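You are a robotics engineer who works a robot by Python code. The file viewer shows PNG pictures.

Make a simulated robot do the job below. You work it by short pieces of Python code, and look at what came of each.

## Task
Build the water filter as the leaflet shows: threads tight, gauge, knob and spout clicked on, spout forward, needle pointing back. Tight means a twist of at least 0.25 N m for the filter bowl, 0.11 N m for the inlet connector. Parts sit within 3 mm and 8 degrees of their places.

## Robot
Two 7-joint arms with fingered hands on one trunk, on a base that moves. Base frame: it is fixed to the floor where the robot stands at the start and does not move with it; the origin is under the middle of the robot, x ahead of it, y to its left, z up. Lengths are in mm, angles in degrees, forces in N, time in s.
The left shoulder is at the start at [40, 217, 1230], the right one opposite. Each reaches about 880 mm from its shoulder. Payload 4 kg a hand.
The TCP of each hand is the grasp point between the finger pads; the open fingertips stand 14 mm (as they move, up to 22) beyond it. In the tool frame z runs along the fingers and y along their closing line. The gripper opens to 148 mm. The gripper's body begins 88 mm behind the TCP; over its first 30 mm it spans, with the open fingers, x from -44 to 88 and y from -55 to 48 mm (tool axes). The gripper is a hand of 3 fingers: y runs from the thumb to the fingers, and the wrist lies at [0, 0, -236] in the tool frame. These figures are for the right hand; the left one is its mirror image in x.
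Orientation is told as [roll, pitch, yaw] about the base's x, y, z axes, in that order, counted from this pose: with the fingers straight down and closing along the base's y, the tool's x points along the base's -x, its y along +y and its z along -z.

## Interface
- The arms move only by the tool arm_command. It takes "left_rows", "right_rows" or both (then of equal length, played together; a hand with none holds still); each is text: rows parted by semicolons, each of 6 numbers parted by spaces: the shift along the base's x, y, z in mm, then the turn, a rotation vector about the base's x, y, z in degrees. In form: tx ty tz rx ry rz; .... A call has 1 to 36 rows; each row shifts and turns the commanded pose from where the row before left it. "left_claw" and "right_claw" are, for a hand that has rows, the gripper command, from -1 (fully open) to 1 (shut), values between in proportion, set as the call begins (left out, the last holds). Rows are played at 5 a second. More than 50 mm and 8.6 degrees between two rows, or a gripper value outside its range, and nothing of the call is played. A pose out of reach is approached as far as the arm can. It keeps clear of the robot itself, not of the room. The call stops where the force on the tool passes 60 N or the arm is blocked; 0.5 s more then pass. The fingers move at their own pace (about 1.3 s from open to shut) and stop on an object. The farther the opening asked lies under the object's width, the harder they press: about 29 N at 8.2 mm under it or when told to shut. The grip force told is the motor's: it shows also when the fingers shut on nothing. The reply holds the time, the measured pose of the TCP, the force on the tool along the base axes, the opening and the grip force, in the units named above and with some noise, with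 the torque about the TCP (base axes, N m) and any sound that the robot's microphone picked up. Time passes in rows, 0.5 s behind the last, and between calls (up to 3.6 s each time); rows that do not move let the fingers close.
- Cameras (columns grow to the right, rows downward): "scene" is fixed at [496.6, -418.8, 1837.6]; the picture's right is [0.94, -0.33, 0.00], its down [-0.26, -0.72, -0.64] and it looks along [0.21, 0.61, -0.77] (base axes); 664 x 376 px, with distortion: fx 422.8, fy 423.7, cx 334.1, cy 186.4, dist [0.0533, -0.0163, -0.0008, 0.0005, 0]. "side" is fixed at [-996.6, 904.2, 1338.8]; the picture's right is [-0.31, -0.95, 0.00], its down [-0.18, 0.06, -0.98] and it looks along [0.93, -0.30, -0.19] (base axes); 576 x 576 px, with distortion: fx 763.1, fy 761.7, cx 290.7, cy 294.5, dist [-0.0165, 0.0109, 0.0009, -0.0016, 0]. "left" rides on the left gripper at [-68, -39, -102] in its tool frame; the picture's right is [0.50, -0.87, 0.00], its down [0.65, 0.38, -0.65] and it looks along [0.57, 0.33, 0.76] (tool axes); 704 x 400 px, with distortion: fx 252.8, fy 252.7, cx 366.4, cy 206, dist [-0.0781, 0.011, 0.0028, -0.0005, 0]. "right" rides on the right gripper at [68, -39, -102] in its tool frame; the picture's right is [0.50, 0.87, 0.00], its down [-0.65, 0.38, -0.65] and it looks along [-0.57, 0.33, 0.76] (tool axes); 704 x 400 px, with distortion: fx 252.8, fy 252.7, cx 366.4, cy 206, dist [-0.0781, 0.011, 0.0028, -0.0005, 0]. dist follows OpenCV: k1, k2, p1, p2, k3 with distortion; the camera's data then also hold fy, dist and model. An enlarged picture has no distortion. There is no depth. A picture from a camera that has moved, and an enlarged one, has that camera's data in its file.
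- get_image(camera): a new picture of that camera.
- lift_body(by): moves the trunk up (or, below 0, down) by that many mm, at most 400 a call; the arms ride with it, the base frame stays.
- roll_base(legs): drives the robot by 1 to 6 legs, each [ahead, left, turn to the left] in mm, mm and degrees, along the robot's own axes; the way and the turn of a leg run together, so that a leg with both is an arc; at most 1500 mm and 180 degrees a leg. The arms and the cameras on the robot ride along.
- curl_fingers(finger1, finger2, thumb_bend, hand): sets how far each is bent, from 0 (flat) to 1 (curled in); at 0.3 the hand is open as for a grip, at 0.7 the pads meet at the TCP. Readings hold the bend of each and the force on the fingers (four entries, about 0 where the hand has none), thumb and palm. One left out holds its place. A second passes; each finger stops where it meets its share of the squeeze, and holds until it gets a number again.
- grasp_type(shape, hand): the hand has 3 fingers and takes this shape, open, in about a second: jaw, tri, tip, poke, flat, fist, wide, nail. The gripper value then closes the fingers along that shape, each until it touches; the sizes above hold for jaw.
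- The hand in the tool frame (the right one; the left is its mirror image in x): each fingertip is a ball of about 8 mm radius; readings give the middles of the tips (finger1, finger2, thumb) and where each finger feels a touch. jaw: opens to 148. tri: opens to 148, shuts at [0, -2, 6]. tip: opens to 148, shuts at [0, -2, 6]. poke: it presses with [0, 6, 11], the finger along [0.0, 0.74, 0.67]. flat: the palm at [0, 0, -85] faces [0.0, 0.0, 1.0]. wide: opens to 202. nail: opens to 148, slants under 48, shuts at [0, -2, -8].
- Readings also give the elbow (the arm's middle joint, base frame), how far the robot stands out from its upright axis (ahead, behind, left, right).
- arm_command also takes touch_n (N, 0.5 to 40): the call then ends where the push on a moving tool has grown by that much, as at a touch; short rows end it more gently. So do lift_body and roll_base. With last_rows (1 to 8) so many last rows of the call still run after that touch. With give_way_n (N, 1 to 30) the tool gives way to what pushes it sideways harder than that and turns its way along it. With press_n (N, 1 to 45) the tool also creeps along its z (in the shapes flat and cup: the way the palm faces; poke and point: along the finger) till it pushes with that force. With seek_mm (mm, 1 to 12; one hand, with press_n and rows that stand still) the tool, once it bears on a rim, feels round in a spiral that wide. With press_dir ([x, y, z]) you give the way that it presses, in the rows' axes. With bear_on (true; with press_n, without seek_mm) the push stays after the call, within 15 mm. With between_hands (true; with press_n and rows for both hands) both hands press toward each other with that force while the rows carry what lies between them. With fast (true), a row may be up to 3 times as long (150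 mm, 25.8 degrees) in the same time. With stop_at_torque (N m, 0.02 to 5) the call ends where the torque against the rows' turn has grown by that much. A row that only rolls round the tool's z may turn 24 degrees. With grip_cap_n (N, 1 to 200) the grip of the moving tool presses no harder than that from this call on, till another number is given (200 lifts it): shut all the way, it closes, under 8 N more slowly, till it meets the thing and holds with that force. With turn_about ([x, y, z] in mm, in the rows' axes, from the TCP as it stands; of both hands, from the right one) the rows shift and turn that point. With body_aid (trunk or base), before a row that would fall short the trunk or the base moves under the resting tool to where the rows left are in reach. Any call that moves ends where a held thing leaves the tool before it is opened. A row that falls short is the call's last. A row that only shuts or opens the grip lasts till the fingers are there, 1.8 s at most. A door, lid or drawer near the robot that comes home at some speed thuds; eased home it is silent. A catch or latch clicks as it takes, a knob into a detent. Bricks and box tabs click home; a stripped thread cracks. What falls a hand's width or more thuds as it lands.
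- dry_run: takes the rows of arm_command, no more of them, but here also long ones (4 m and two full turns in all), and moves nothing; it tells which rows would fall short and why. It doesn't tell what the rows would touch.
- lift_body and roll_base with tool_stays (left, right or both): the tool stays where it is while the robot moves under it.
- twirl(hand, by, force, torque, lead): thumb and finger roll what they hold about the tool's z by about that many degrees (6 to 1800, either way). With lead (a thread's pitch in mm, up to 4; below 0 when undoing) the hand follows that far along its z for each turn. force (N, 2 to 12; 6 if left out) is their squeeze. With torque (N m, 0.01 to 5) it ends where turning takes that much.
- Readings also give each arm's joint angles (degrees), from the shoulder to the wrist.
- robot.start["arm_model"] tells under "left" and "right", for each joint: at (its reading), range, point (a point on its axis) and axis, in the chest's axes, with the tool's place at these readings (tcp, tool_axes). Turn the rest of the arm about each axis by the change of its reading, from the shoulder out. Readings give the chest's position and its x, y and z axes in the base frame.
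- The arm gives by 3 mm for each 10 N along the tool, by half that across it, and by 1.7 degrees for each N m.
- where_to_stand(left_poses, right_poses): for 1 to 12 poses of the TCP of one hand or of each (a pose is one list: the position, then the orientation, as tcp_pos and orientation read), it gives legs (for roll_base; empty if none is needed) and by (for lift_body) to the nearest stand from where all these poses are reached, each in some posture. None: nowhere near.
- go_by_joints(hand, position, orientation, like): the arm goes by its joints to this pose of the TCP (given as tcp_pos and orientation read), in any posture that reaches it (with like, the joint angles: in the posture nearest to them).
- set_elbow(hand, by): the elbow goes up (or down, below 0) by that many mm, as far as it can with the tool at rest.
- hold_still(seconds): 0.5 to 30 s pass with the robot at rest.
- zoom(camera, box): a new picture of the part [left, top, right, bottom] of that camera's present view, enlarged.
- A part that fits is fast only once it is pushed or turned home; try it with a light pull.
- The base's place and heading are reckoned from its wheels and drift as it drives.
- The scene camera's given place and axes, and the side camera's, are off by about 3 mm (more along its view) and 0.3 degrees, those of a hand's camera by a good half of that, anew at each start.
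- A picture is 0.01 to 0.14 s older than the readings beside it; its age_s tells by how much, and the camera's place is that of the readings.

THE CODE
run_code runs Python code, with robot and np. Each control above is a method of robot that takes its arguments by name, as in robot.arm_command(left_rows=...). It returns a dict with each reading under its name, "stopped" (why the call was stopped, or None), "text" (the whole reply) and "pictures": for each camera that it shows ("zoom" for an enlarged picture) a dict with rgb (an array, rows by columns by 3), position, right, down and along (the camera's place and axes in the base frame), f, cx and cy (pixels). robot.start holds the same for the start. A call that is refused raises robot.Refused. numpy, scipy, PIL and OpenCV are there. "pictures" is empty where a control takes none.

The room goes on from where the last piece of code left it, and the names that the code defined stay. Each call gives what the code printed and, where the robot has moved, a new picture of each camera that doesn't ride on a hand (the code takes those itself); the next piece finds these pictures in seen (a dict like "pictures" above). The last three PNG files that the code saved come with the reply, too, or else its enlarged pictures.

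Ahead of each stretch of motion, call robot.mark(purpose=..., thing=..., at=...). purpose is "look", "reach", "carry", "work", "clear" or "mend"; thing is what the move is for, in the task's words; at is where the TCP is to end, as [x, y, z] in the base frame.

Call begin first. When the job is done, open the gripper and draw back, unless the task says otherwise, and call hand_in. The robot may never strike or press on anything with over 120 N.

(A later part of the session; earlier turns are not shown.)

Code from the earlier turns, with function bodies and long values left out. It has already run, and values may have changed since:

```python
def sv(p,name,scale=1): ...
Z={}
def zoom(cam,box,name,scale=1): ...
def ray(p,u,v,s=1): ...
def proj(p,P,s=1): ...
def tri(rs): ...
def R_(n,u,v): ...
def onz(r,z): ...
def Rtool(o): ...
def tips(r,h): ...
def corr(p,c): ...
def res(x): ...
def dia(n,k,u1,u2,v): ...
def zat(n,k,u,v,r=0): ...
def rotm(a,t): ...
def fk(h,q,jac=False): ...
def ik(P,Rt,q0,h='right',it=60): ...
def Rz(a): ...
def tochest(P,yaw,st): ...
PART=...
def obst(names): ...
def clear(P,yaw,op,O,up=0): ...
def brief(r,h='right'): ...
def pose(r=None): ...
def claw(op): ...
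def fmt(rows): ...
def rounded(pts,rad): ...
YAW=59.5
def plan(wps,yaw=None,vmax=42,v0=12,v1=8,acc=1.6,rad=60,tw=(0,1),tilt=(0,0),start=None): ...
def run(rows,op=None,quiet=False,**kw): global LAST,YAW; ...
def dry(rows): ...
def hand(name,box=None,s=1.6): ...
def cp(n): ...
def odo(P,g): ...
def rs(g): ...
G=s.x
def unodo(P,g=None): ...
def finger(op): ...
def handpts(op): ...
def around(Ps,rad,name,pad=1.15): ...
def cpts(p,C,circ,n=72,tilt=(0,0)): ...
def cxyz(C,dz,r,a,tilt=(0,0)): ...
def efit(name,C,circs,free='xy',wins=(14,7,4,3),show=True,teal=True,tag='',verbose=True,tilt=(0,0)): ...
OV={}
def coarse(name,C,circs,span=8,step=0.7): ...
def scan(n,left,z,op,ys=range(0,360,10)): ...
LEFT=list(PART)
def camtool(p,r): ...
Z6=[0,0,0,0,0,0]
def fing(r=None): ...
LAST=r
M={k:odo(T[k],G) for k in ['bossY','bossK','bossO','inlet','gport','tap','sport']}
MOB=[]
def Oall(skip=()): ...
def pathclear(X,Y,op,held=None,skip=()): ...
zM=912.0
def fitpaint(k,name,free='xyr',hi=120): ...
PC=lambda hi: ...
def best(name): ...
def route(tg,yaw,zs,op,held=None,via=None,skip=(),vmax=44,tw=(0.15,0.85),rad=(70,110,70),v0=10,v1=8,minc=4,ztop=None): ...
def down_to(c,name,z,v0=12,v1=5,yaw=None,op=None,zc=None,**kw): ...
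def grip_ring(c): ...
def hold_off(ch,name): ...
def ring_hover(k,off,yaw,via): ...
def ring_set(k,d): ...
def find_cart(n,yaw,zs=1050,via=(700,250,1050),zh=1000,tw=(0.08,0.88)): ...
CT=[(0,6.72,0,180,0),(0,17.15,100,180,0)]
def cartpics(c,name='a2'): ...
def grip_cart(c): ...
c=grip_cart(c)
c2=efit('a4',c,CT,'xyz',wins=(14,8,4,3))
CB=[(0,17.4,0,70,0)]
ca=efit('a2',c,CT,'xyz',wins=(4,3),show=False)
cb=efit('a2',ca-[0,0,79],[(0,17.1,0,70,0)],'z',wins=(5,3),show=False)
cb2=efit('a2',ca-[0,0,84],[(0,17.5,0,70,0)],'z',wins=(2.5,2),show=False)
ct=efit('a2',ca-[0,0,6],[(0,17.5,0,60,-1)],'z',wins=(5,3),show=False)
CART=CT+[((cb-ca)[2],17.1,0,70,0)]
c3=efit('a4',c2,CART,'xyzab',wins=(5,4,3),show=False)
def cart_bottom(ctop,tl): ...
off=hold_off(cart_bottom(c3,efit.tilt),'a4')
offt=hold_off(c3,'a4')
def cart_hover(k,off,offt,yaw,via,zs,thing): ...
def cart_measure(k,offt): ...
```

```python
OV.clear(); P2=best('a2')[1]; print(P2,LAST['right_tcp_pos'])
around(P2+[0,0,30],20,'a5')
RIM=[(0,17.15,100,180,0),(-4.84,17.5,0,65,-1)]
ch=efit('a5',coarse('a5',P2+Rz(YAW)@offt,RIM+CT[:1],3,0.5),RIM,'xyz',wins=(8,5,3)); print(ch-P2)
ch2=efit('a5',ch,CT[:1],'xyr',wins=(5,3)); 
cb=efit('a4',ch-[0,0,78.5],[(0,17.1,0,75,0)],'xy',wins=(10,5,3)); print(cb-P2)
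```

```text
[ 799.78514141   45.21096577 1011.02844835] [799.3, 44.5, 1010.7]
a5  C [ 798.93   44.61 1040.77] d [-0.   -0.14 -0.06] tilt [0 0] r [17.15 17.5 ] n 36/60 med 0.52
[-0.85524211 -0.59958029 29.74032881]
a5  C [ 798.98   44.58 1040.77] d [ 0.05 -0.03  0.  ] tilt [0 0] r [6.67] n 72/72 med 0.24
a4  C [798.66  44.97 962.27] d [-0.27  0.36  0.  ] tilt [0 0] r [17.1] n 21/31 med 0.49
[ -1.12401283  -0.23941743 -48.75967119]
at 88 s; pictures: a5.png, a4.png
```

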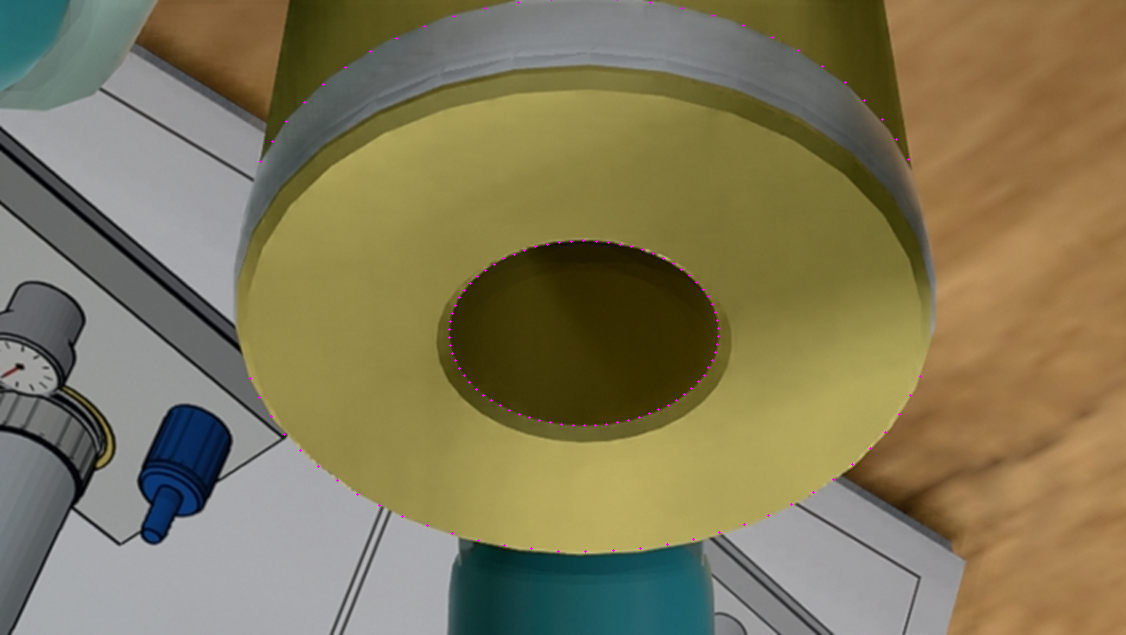

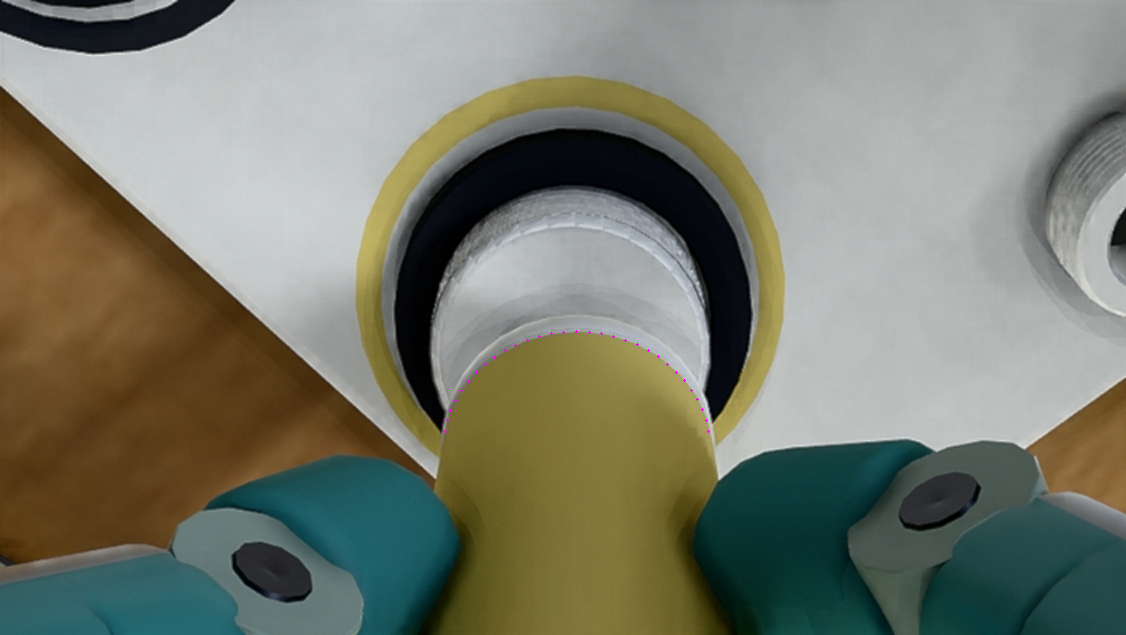

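```python
r=run([[1.2,-0.2,-3,0,0,0]]+[[0,0,-3,0,0,0]]*2+[[0,0,-4,0,0,0]]*3+[[0,0,-2,0,0,0]]*5,touch_n=5); fing()
def cart_check(k):
    P=pose()[0]; C=np.r_[M[k][:2],zM]; OV.clear()
    around(P+[0,0,30],21,'a5'); P2=best('a5')[1]
    ch=efit('a5',coarse('a5',P2+Rz(YAW)@offt,RIM+CT[:1],3,0.5),RIM,'xyz',wins=(8,5,3))
    around([C,C+[0,0,30]],35,'a4'); cy=efit('a4',coarse('a4',C,PC(90),4),PC(90),'xyz',wins=(6,4,3),tag=k)
    cb=efit('a4',ch-[0,0,78.5],[(0,17.1,0,75,0)],'xy',wins=(10,5,3)); print('top-paint',(ch-cy).round(1),'bottom-paint',(cb-cy-[0,0,5.5]).round(1)); return cy-cb,cy-ch
cart_check('bossY')
```

```text
t 91.2 stop stopped in row 11 (right hand): the force on the tool changed by as much as was asked; the commanded pose now lies on the row's line, as far along as the tool got tcp [800.3, 46.1, 984.2] [0.0, 0.4, 39.8] F [-0.6, -0.4, 2.2] M [-0.03, -0.01, 0.02] w 29.8 g 18.6 q [112.7, 122.5, -115.3, 100.7, -136.0, 105.2, 57.8]
  > right_touch: [[16.3, 7.8, 5.3], [-13.2, 8.2, 5.1], [0.7, -17.3, 4.9]]
  > right joints allow a turn about the tool's z of: [130.0, -240.0]
  > stopped in row 11 (right hand): the force on the tool changed by as much as was asked; the commanded pose now lies on the row's line, as far along as the tool got
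   tips [[18.6, 10.9, 5.0], [-16.4, 10.2, 5.3], [-0.1, -20.2, 5.2]] ff [17.1, 15.7, 0.0, 0.1, 17.0, 0.0]
a5  C [ 799.81   42.82 1015.17] d [-0.15 -0.29  0.05] tilt [0 0] r [17.15 17.5 ] n 44/60 med 0.29
a4 bossY C [800.35  42.92 911.88] d [-0.15  0.32 -0.12] tilt [0 0] r [33.4  29.45] n 74/74 med 0.25
a4  C [799.74  42.83 936.67] d [-0.07  0.01  0.  ] tilt [0 0] r [17.1] n 31/31 med 0.21
top-paint [-5.000e-01 -1.000e-01  1.033e+02] bottom-paint [-0.6 -0.1 19.3]
at 91 s; pictures: scene, side, a5.png, a4.png
```

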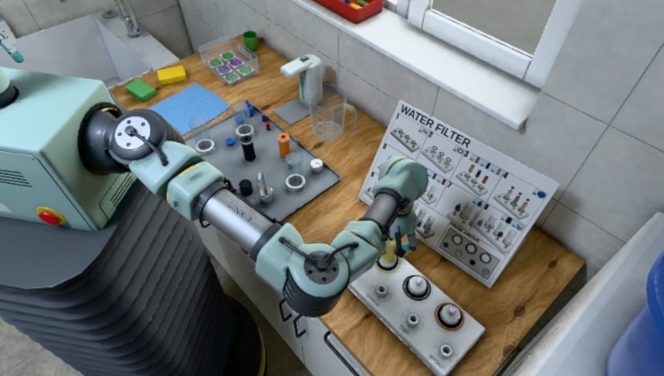

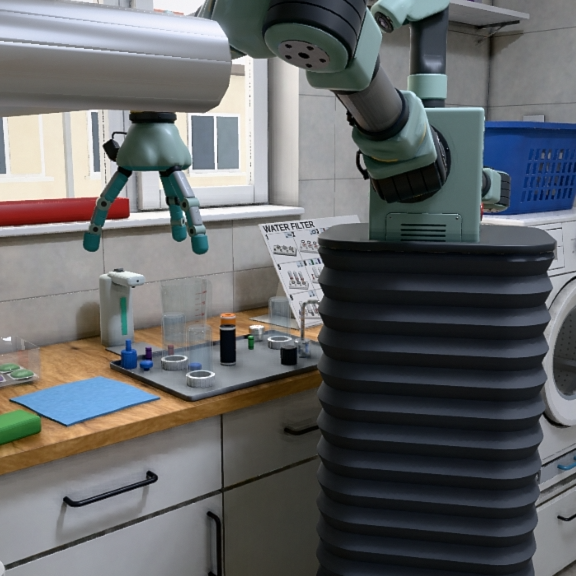

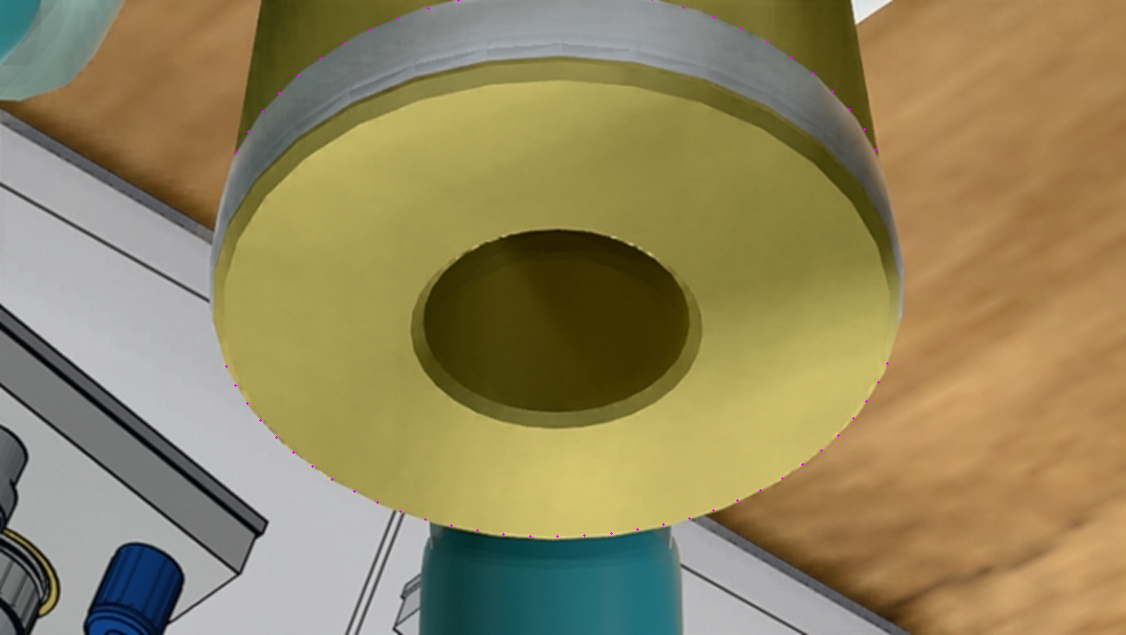

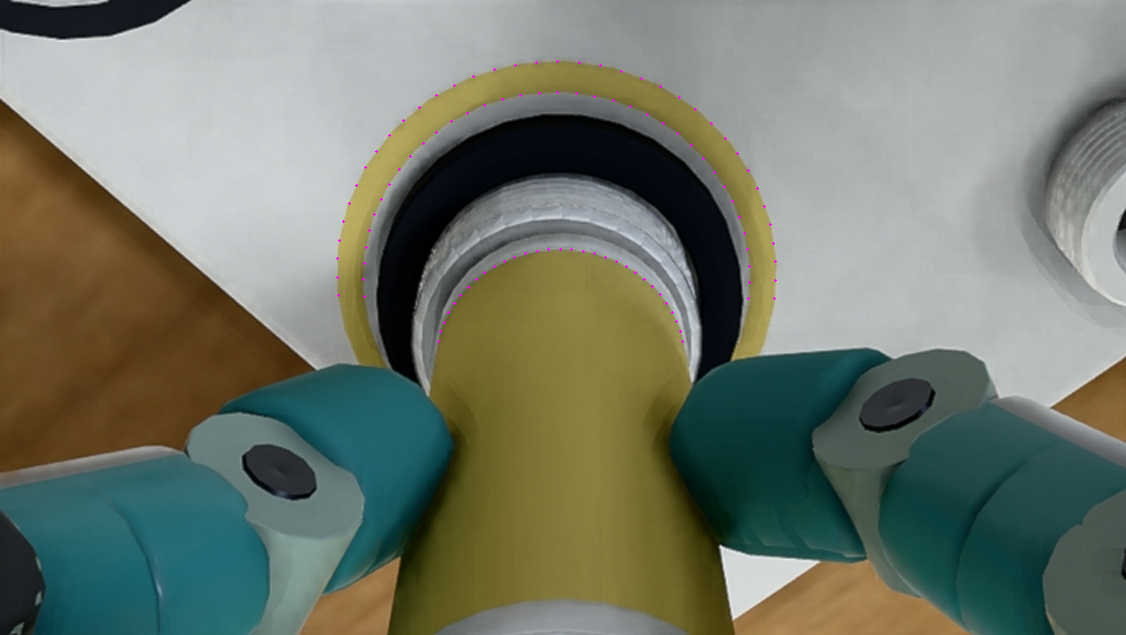

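```python
robot.mark(purpose='work',thing='yellow cartridge',at=[799,44,983])
r=run([Z6]*3,press_n=12); fing(); cart_check('bossY')
```

```text
t 92.3 stop None tcp [800.4, 45.9, 984.2] [-0.1, 0.4, 39.8] F [-0.6, -1.4, 9.9] M [-0.07, 0.04, -0.01] w 30.4 g 18.3 q [112.9, 122.4, -115.6, 100.6, -136.0, 104.8, 58.0]
  > right_mean force: [0.35, -1.27, 6.46]
  > right_touch: [[16.3, 8.3, 5.4], [-12.4, 7.6, 5.0], [1.2, -16.9, 4.3]]
  > right joints allow a turn about the tool's z of: [130.0, -240.0]
   tips [[18.6, 10.9, 5.0], [-16.4, 10.2, 5.3], [-0.1, -20.2, 5.2]] ff [18.0, 16.2, 0.1, 0.1, 18.3, 0.0]
a5  C [ 799.23   45.27 1015.52] d [-0.55 -0.8   0.76] tilt [0 0] r [17.15 17.5 ] n 49/60 med 0.27
a4 bossY C [799.82  45.3  912.34] d [ 0.02 -0.1   0.34] tilt [0 0] r [33.4  29.45] n 74/74 med 0.24
a4  C [799.2   45.26 937.02] d [-0.02 -0.01  0.  ] tilt [0 0] r [17.1] n 31/31 med 0.20
top-paint [ -0.6  -0.  103.2] bottom-paint [-0.6 -0.  19.2]
at 92 s; pictures: scene, side, a5.png, a4.png
```

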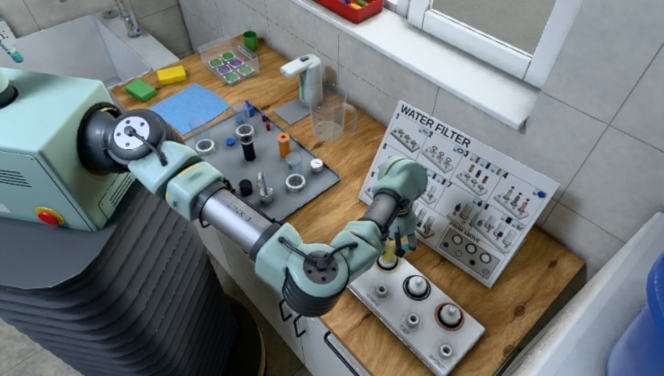

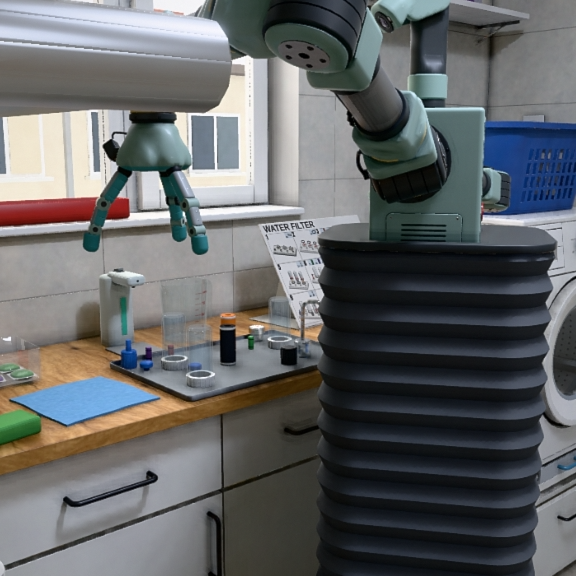

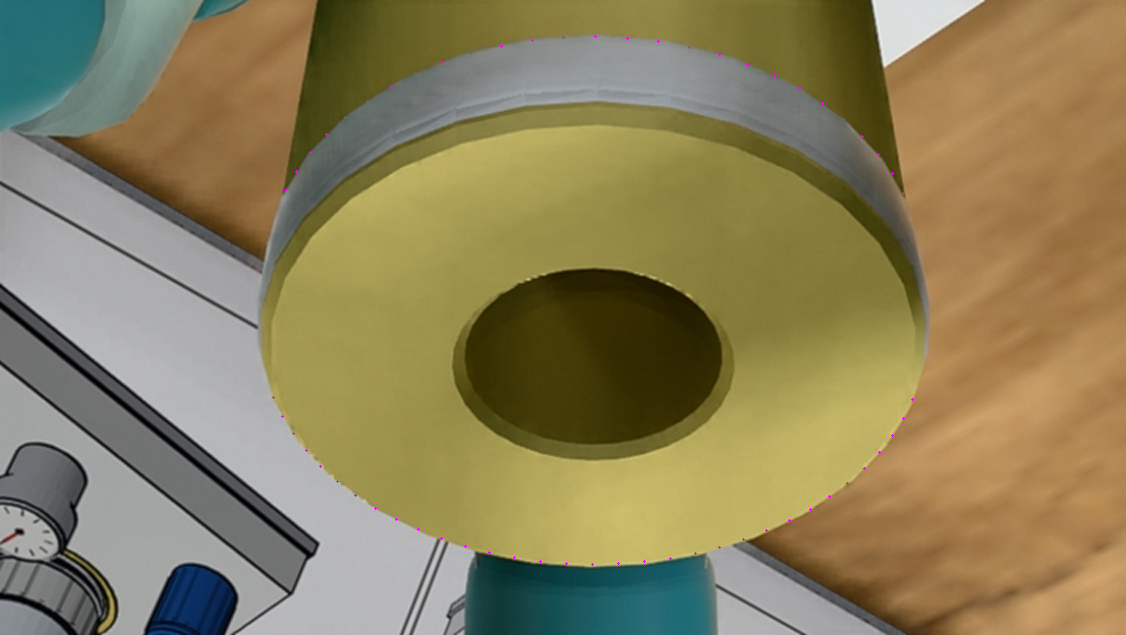

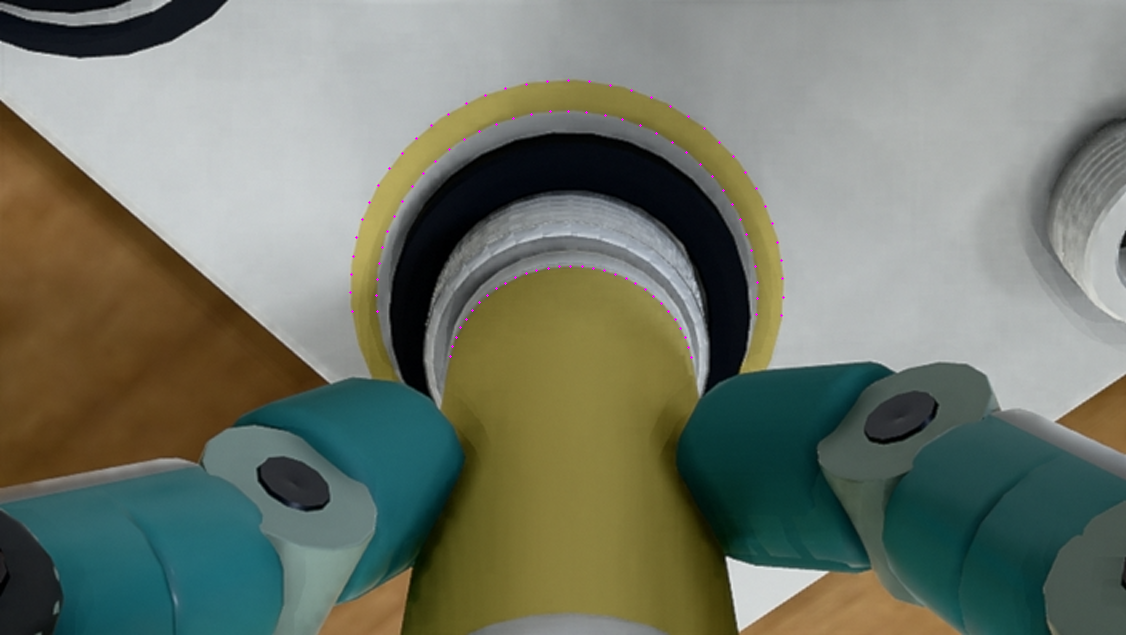

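```python
MOB.append((*M['bossY'][:2],17.5,1015.5,'cartY')); M['bossY'][:2]=[799.7,44.3]
def leave(thing,op,z):
    """open and draw straight up; the next way carries on from here"""
    P=pose()[0]; robot.mark(purpose='clear',thing=thing,at=[float(P[0]),float(P[1]),float(z)])
def find_cart(n,yaw,zs,via,zh=1000,tw=(0.12,0.88),rad0=35):
    tg=odo(np.r_[PART[n][0],968],G)+[1,1.0,0]
    rows=route([tg[0],tg[1],zh],yaw,zs,54,via=list(via),rad=(rad0,110,45),tw=tw,ztop=1045)
    if rows is None: return None
    P=pose()[0]; robot.mark(purpose='clear',thing='cartridge',at=[float(P[0]),float(P[1]),float(P[2])])
    run([Z6],op=54,quiet=True)
    robot.mark(purpose='reach',thing={'yel':'yellow','blk':'black','org':'orange'}[n]+' cartridge',at=[float(tg[0]),float(tg[1]),940])
    r=run(rows,op=54); hand('a1'); around(tg,24,'a2'); c=efit('a2',coarse('a2',tg,CT[:1]+RIM,5),RIM,'xy',wins=(6,4,3)); print(best('a2'),tg); return c
c=find_cart('blk',100,1075,(670,290,1070))
```

```text
clear: hand (np.float64(5.7), 'cartY', 0) held (999, '', 0) rows 20
  > right_mean force: [-0.12, -0.01, 0.91]
  > right joints allow a turn about the tool's z of: [130.0, -240.0]
t 99.9 stop None tcp [558.5, 530.8, 995.2] [0.2, -0.3, 100.0] F [-0.3, 0.1, -0.6] M [-0.02, 0.0, -0.02] w 52.4 g 0.1 q [92.8, 43.1, -112.4, 115.7, -121.6, 83.4, 99.1]
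  > right joints allow a turn about the tool's z of: [110.0, -280.0]
a2  C [557.99 531.03 967.54] d [-0.16 -0.02  0.  ] tilt [0 0] r [17.15 17.5 ] n 60/60 med 0.26
(array([558.3772936 , 530.01318036, 995.44613546]), array([558.2545872 , 529.22636072, 995.69227092])) [558.95712956 531.14299756 967.53681122]
at 100 s; pictures: scene, side, a1.png, a2.png
```

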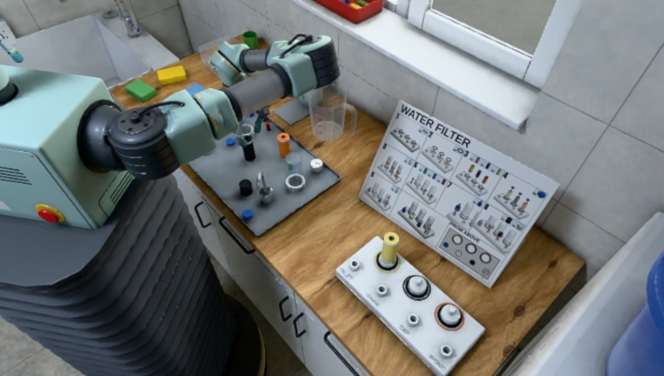

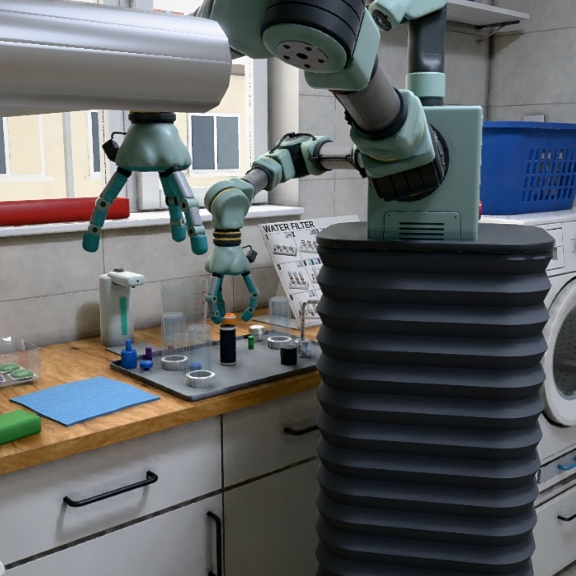

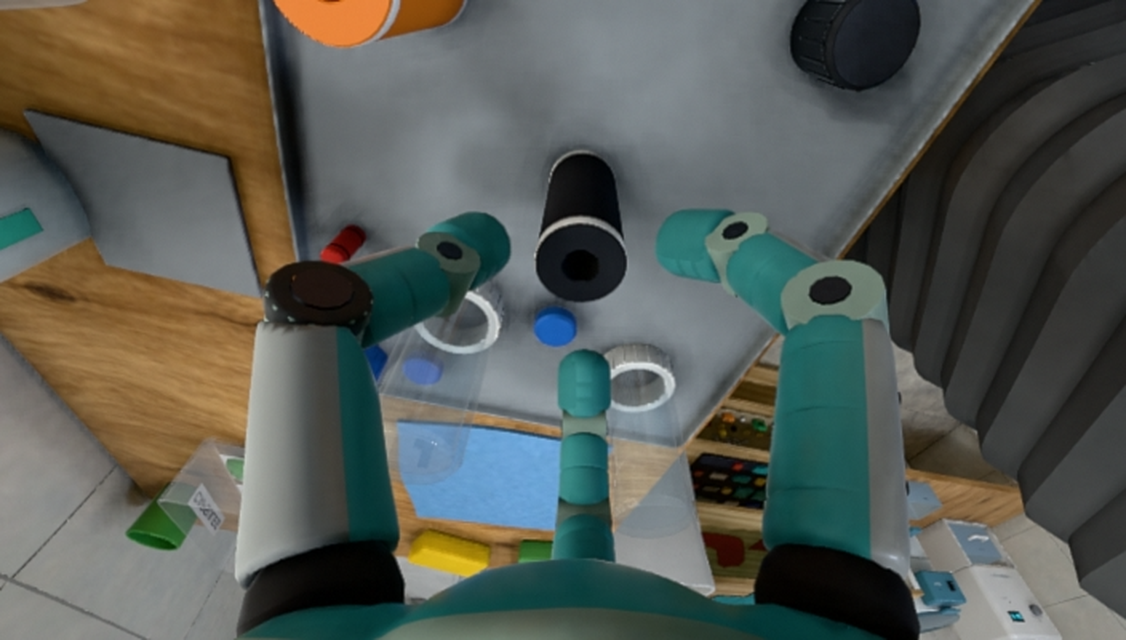

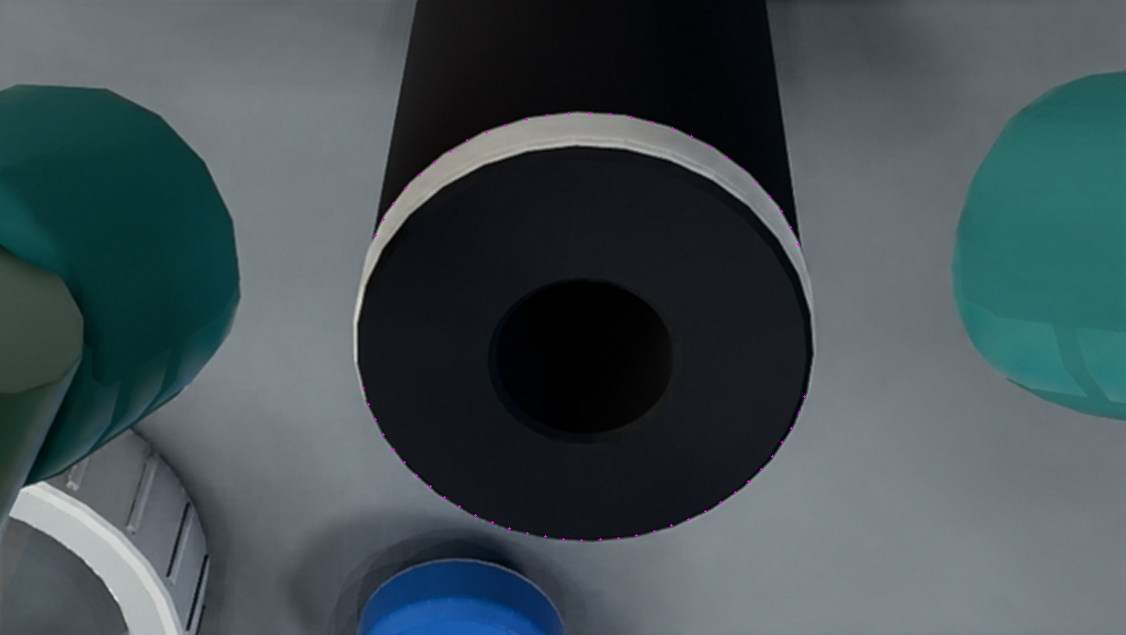

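```python
def held_cart():
    P=pose()[0]; OV.clear(); around(P+[0,0,29],22,'a5'); P2=best('a5')[1]
    ch=efit('a5',coarse('a5',P2+[0,0,HZ],RIM+CT[:1],4,0.5),RIM,'xyz',wins=(8,5,3),tag='held top'); return ch
def grip_cart(c):
    global HZ
    r=down_to(c,'a2',939.5)
    around(c,22,'a2'); HZ=967.8-best('a2')[0][2]; c=efit('a2',coarse('a2',np.r_[c[:2],best('a2')[1][2]+HZ],RIM+CT[:1],4,0.5),RIM,'xyz',wins=(8,5,3)); d=c-best('a2')[1]; HZ=d[2]; print('off',d.round(1))
    if np.linalg.norm(d[:2])>3: return None
    r=run([[d[0]*.7,d[1]*.7,0,0,0,0],Z6],op=0,grip_cap_n=18); fing()
    return hold_off(held_cart(),'a5')
def cart_hover(k,yaw,via,zs,thing):
    off=offt-[0,0,84]; o=Rz(yaw)@off; tg=np.r_[M[k][:2]-o[:2],953-off[2]]
    robot.mark(purpose='carry',thing=thing,at=[float(tg[0]),float(tg[1]),float(931-off[2])])
    rows=route(tg,yaw,zs,32,(17.5,-off[2]),via=via,skip=(k,k+'pin'),vmax=44,rad=(60,110,40),ztop=via[2],v1=5,v0=8)
    if rows is None: return None
    r=run(rows); fing(); return cart_check(k)
def cart_check(k):
    C=np.r_[M[k][:2],zM]; ch=held_cart()
    around([C,C+[0,0,30]],35,'a4'); cy=efit('a4',coarse('a4',C,PC(90),4),PC(90),'xyz',wins=(6,4,3),tag=k)
    cb=efit('a4',ch-[0,0,78.5],[(0,17.1,0,75,0)],'xy',wins=(8,5,3)); print('top-paint',(ch-cy).round(1),'bottom-paint',(cb-cy-[0,0,5.5]).round(1)); return cy-cb+[0,0,5.5]
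offt=grip_cart(c); print(offt)
if offt is not None:
    LEFT.remove('blk'); d=cart_hover('bossK',35,[700,200,1092],1092,'black cartridge')
```

```text
t 101.4 stop None tcp [558.4, 531.3, 938.8] [-0.1, 0.1, 99.9] F [0.6, 0.0, 0.6] M [0.0, 0.03, 0.01] w 52.4 g 0.2 q [85.6, 41.0, -113.4, 111.3, -126.3, 79.2, 101.0]
  > right joints allow a turn about the tool's z of: [100.0, -280.0]
a2  C [559.78 531.82 967.75] d [ 0.29 -0.2   0.14] tilt [0 0] r [17.15 17.5 ] n 51/60 med 0.44
off [ 1.  -0.3 29.3]
t 102.9 stop None tcp [559.2, 531.4, 937.3] [-0.2, 0.1, 99.9] F [-0.3, -0.4, 0.7] M [-0.01, -0.01, 0.01] w 27.6 g 18.4 q [85.6, 41.1, -113.5, 111.2, -126.3, 79.1, 100.7]
  > right_touch: [[13.4, 7.9, 5.6], [-16.1, 8.1, 4.3], [-0.9, -15.0, 6.2]]
  > right joints allow a turn about the tool's z of: [100.0, -280.0]
   tips [[19.3, 10.3, 5.3], [-19.6, 12.7, 5.5], [-0.4, -20.0, 6.3]] ff [15.8, 16.5, 0.0, 0.0, 16.4, 0.0]
a5 held top C [558.26 532.71 968.56] d [ 1.18 -1.63  1.58] tilt [0 0] r [17.15 17.5 ] n 49/60 med 0.48
[ 0.67779962  1.72683748 30.91587573]
clear: hand (np.float64(37.9), 'org', 0) held (np.float64(23.4), 'cartY', 17) rows 26
t 109.5 stop None tcp [835.4, -46.7, 1006.8] [0.2, 0.4, 35.4] F [0.1, 0.4, -0.7] M [0.02, -0.02, 0.0] w 28.8 g 18.0 q [113.2, 123.8, -107.0, 83.2, -138.9, 111.2, 39.2]
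  > right_touch: [[12.7, 7.4, 5.0], [-16.7, 8.8, 5.5], [-1.4, -16.2, 4.5]]
  > right joints allow a turn about the tool's z of: [150.0, -220.0]
   tips [[17.9, 10.3, 5.1], [-19.6, 12.7, 5.5], [0.1, -19.5, 5.2]] ff [13.8, 17.5, 0.0, 0.1, 18.5, 0.0]
a5 held top C [ 836.73  -44.44 1039.86] d [-1.27 -1.62  2.06] tilt [0 0] r [17.15 17.5 ] n 35/60 med 0.47
a4 bossK C [835.79 -43.39 912.5 ] d [-0.01  0.01  0.5 ] tilt [0 0] r [33.4  29.45] n 74/74 med 0.26
a4  C [834.97 -45.   961.36] d [-1.76 -0.55  0.  ] tilt [0 0] r [17.1] n 29/31 med 0.23
top-paint [  0.9  -1.1 127.4] bottom-paint [-0.8 -1.6 43.4]
at 109 s; pictures: scene, side, a2.png, a5.png, a4.png
```

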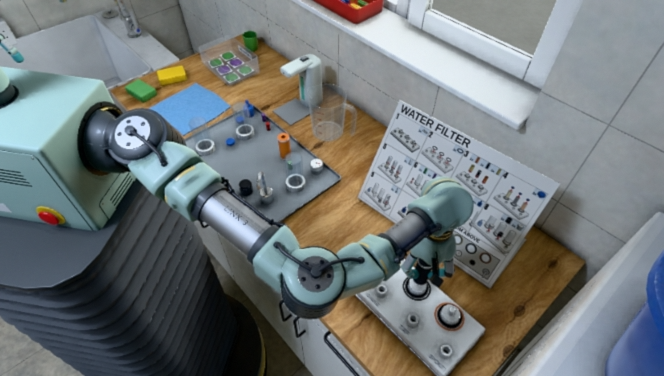

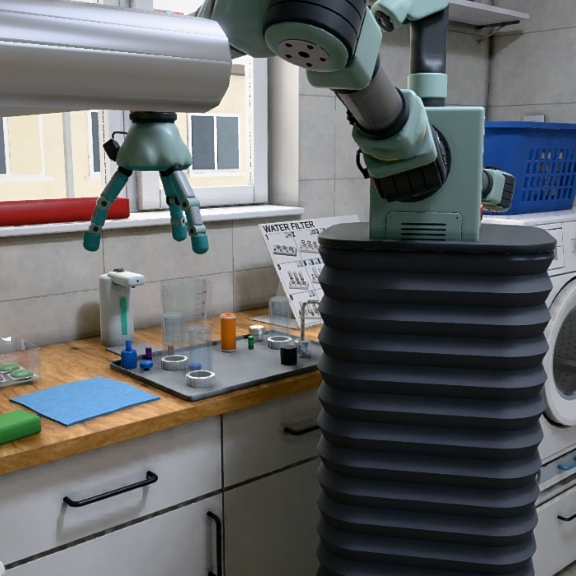

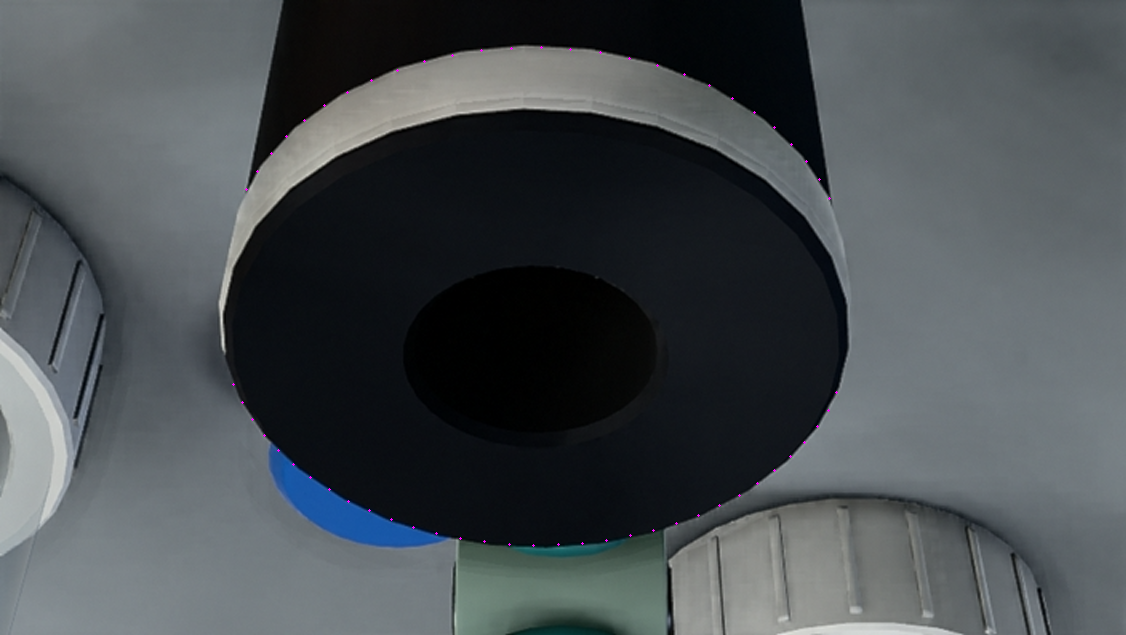

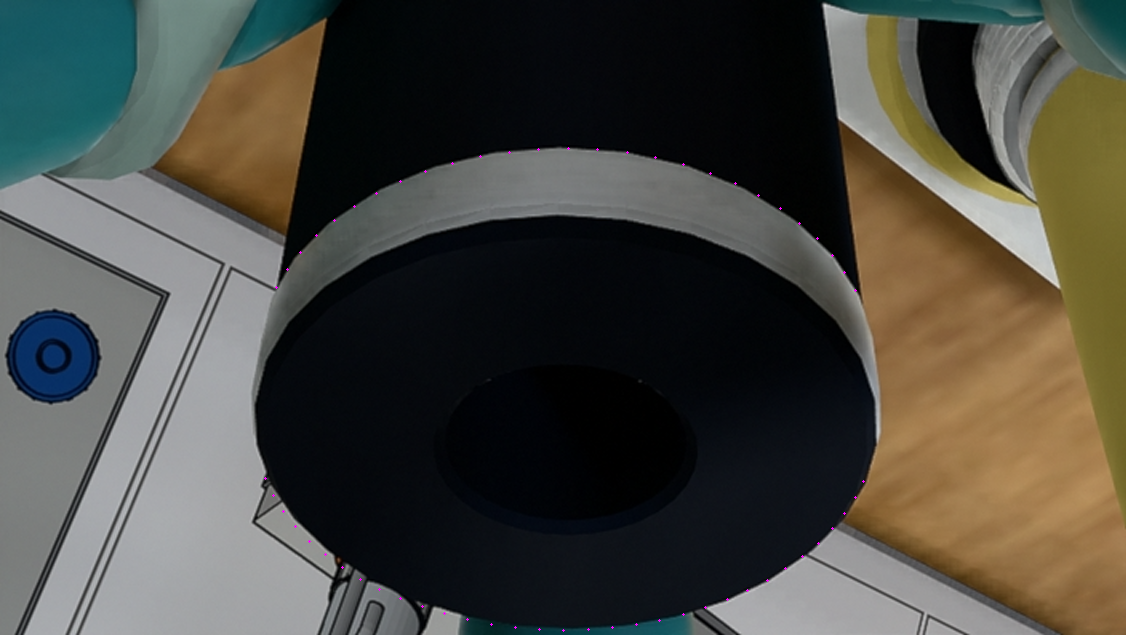

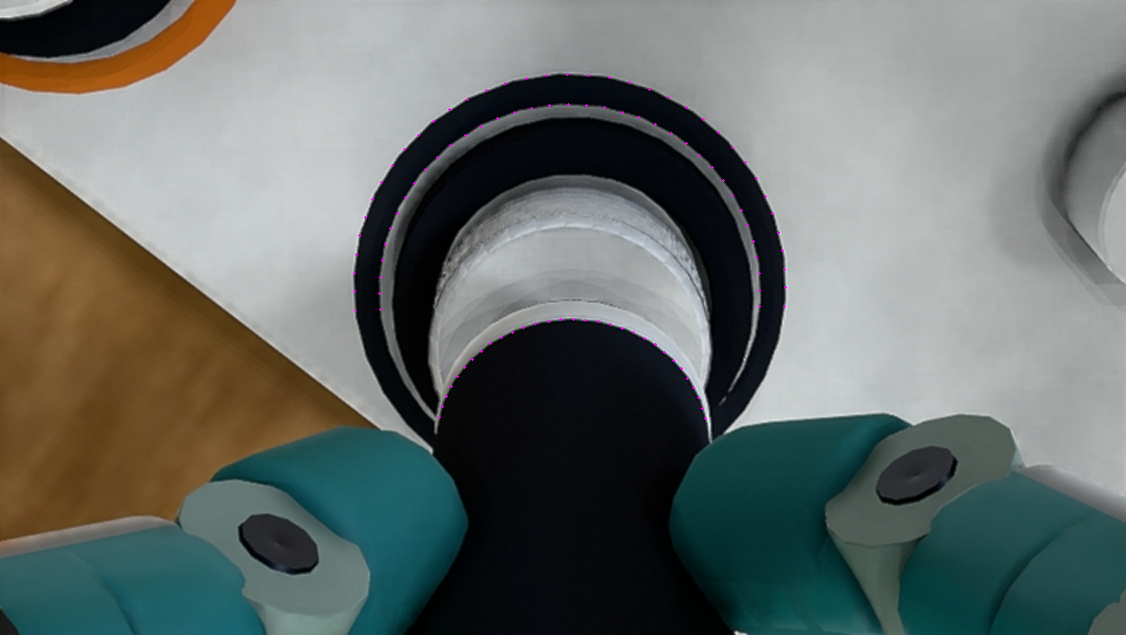

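```python
def cart_set(k,d):
    h=-d[2]-19   # way down to the seat
    rows=[[d[0],d[1],-2,0,0,0]]+[[0,0,-(h-4)/6,0,0,0]]*6+[[0,0,-2,0,0,0]]*4
    r=run(rows,touch_n=8); fing(); return cart_check(k)
d2=cart_set('bossK',[0.7,1.3,d[2]])
```

```text
t 112.4 stop stopped in row 11 (right hand): the force on the tool changed by as much as was asked; the commanded pose now lies on the row's line, as far along as the tool got tcp [836.9, -43.7, 982.7] [0.2, 0.1, 35.2] F [-0.7, 1.1, 2.6] M [0.02, 0.02, 0.03] w 29.2 g 18.2 q [116.8, 124.3, -111.2, 82.1, -139.5, 108.7, 40.0]
  > right_touch: [[14.1, 7.5, 5.5], [-15.4, 8.7, 5.1], [-0.6, -15.7, 5.1]]
  > right joints allow a turn about the tool's z of: [140.0, -220.0]
  > stopped in row 11 (right hand): the force on the tool changed by as much as was asked; the commanded pose now lies on the row's line, as far along as the tool got
   tips [[17.9, 10.3, 5.1], [-19.5, 11.0, 5.4], [0.1, -19.5, 5.2]] ff [13.7, 18.7, 0.0, 0.0, 19.6, 0.0]
a5 held top C [ 837.12  -43.08 1014.82] d [-0.77 -1.75  2.27] tilt [0 0] r [17.15 17.5 ] n 47/60 med 0.52
a4 bossK C [836.16 -42.96 911.46] d [ 0.36  0.44 -0.54] tilt [0 0] r [33.4  29.45] n 74/74 med 0.25
a4  C [836.95 -42.86 936.32] d [-0.17  0.23  0.  ] tilt [0 0] r [17.1] n 31/31 med 0.24
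top-paint [ 1.000e+00 -1.000e-01  1.034e+02] bottom-paint [ 0.8  0.1 19.4]
at 112 s; pictures: scene, side, a5.png, a4.png
```

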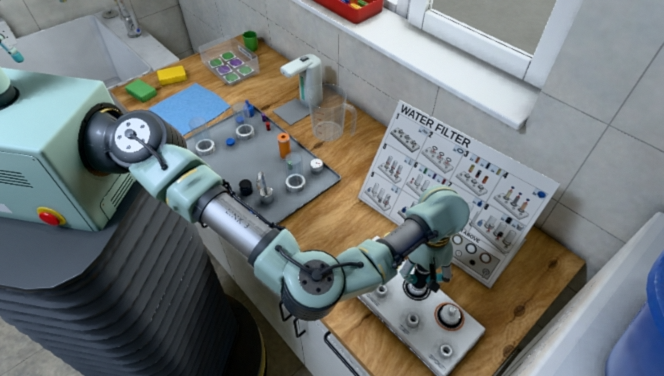

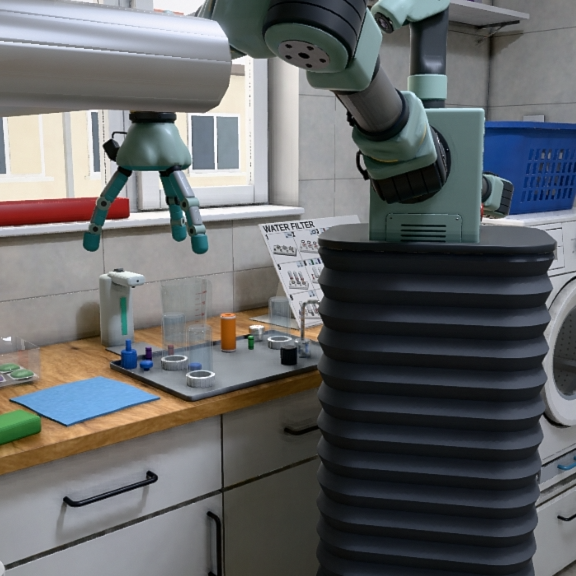

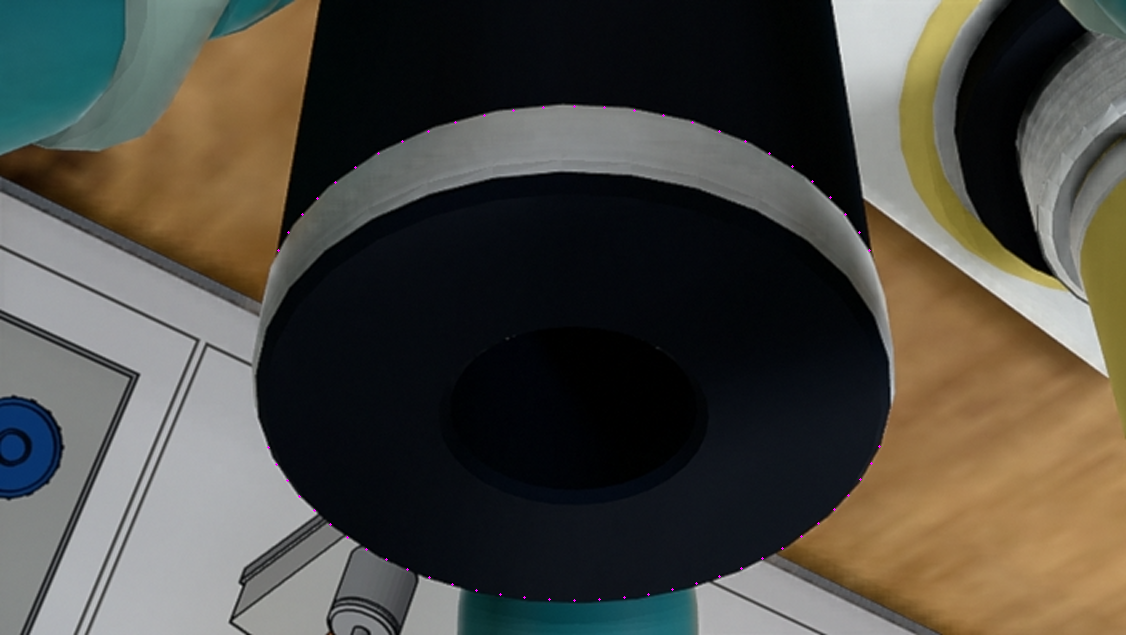

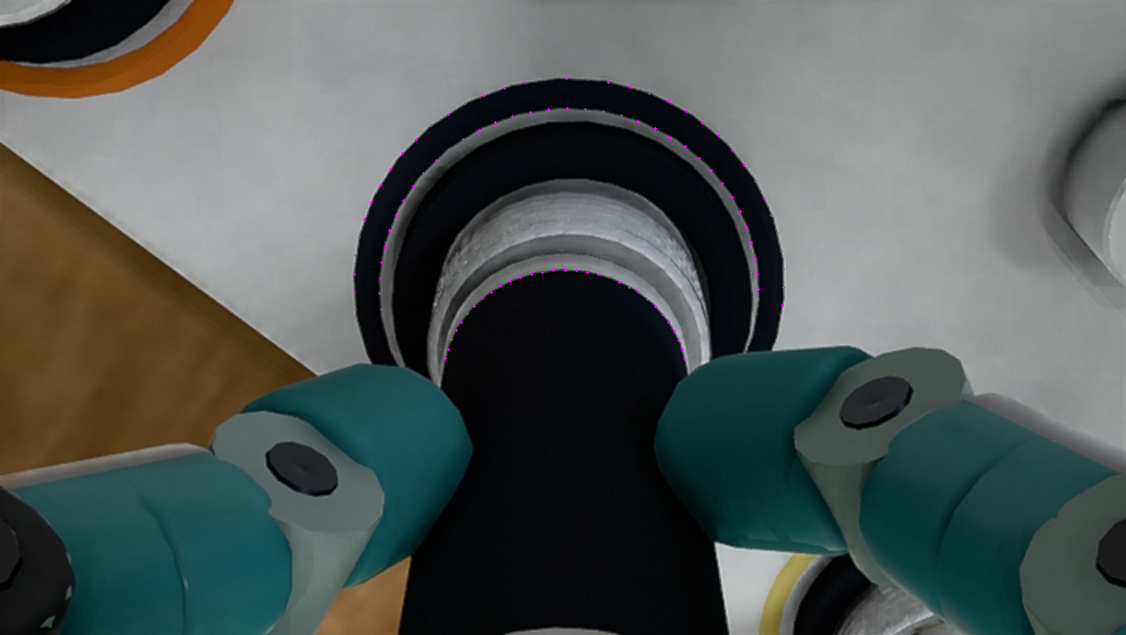

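```python
MOB.append((*M['bossK'][:2],17.5,1015.5,'cartK')); M['bossK'][:2]=[835.9,-43.8]
c=find_cart('org',80,1075,(735,230,1065))
if c is not None:
    offt=grip_cart(c); print(offt)
```

```text
clear: hand (np.float64(6.2), 'cartK', 2) held (999, '', 0) rows 21
  > right_mean force: [0.02, -0.07, 1.4]
  > right joints allow a turn about the tool's z of: [140.0, -220.0]
t 119.0 stop None tcp [663.9, 502.6, 998.8] [-0.4, 0.1, 80.0] F [0.7, -0.5, 0.0] M [-0.02, -0.03, -0.01] w 55.1 g 0.1 q [97.4, 53.2, -117.5, 107.0, -115.6, 80.5, 99.9]
  > right joints allow a turn about the tool's z of: [80.0, -270.0]
a2  C [664.86 504.64 967.54] d [-0.33 -0.4   0.  ] tilt [0 0] r [17.15 17.5 ] n 29/60 med 1.26
(array([664.12284375, 502.33637131, 999.75732331]), array([ 664.3456875 ,  502.07274262, 1000.71464663])) [663.88983407 503.74022346 967.53681122]
t 120.7 stop None tcp [663.5, 506.3, 936.1] [0.1, -0.1, 79.9] F [0.7, -0.3, 0.4] M [0.02, 0.02, 0.0] w 55.1 g 0.1 q [88.6, 51.1, -116.9, 102.1, -118.0, 73.8, 102.1]
  > right joints allow a turn about the tool's z of: [80.0, -280.0]
a2  C [664.58 503.66 968.84] d [-0.28  0.52 -0.46] tilt [0 0] r [17.15 17.5 ] n 52/60 med 0.57
off [ 0.9 -1.4 29.7]
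t 121.7 stop None tcp [663.9, 504.4, 936.9] [0.1, -0.1, 79.9] F [-0.6, 0.6, -0.8] M [0.02, 0.0, -0.01] w 34.7 g 0.2 q [88.6, 51.3, -116.9, 102.2, -118.1, 73.7, 102.0]
  > right_touch: [-, -, [-0.9, -16.9, 6.2]]
  > right joints allow a turn about the tool's z of: [80.0, -280.0]
   tips [[21.0, 11.4, 5.9], [-21.3, 12.7, 6.4], [0.2, -23.0, 6.0]] ff [0.0, 0.3, 0.0, 0.1, 0.4, 0.0]
a5 held top C [664.61 503.89 967.72] d [ 0.25 -0.43  0.28] tilt [0 0] r [17.15 17.5 ] n 47/60 med 0.50
[-0.37795674 -0.31790015 30.02984214]
at 122 s; pictures: scene, side, a1.png, a2.png, a5.png
```

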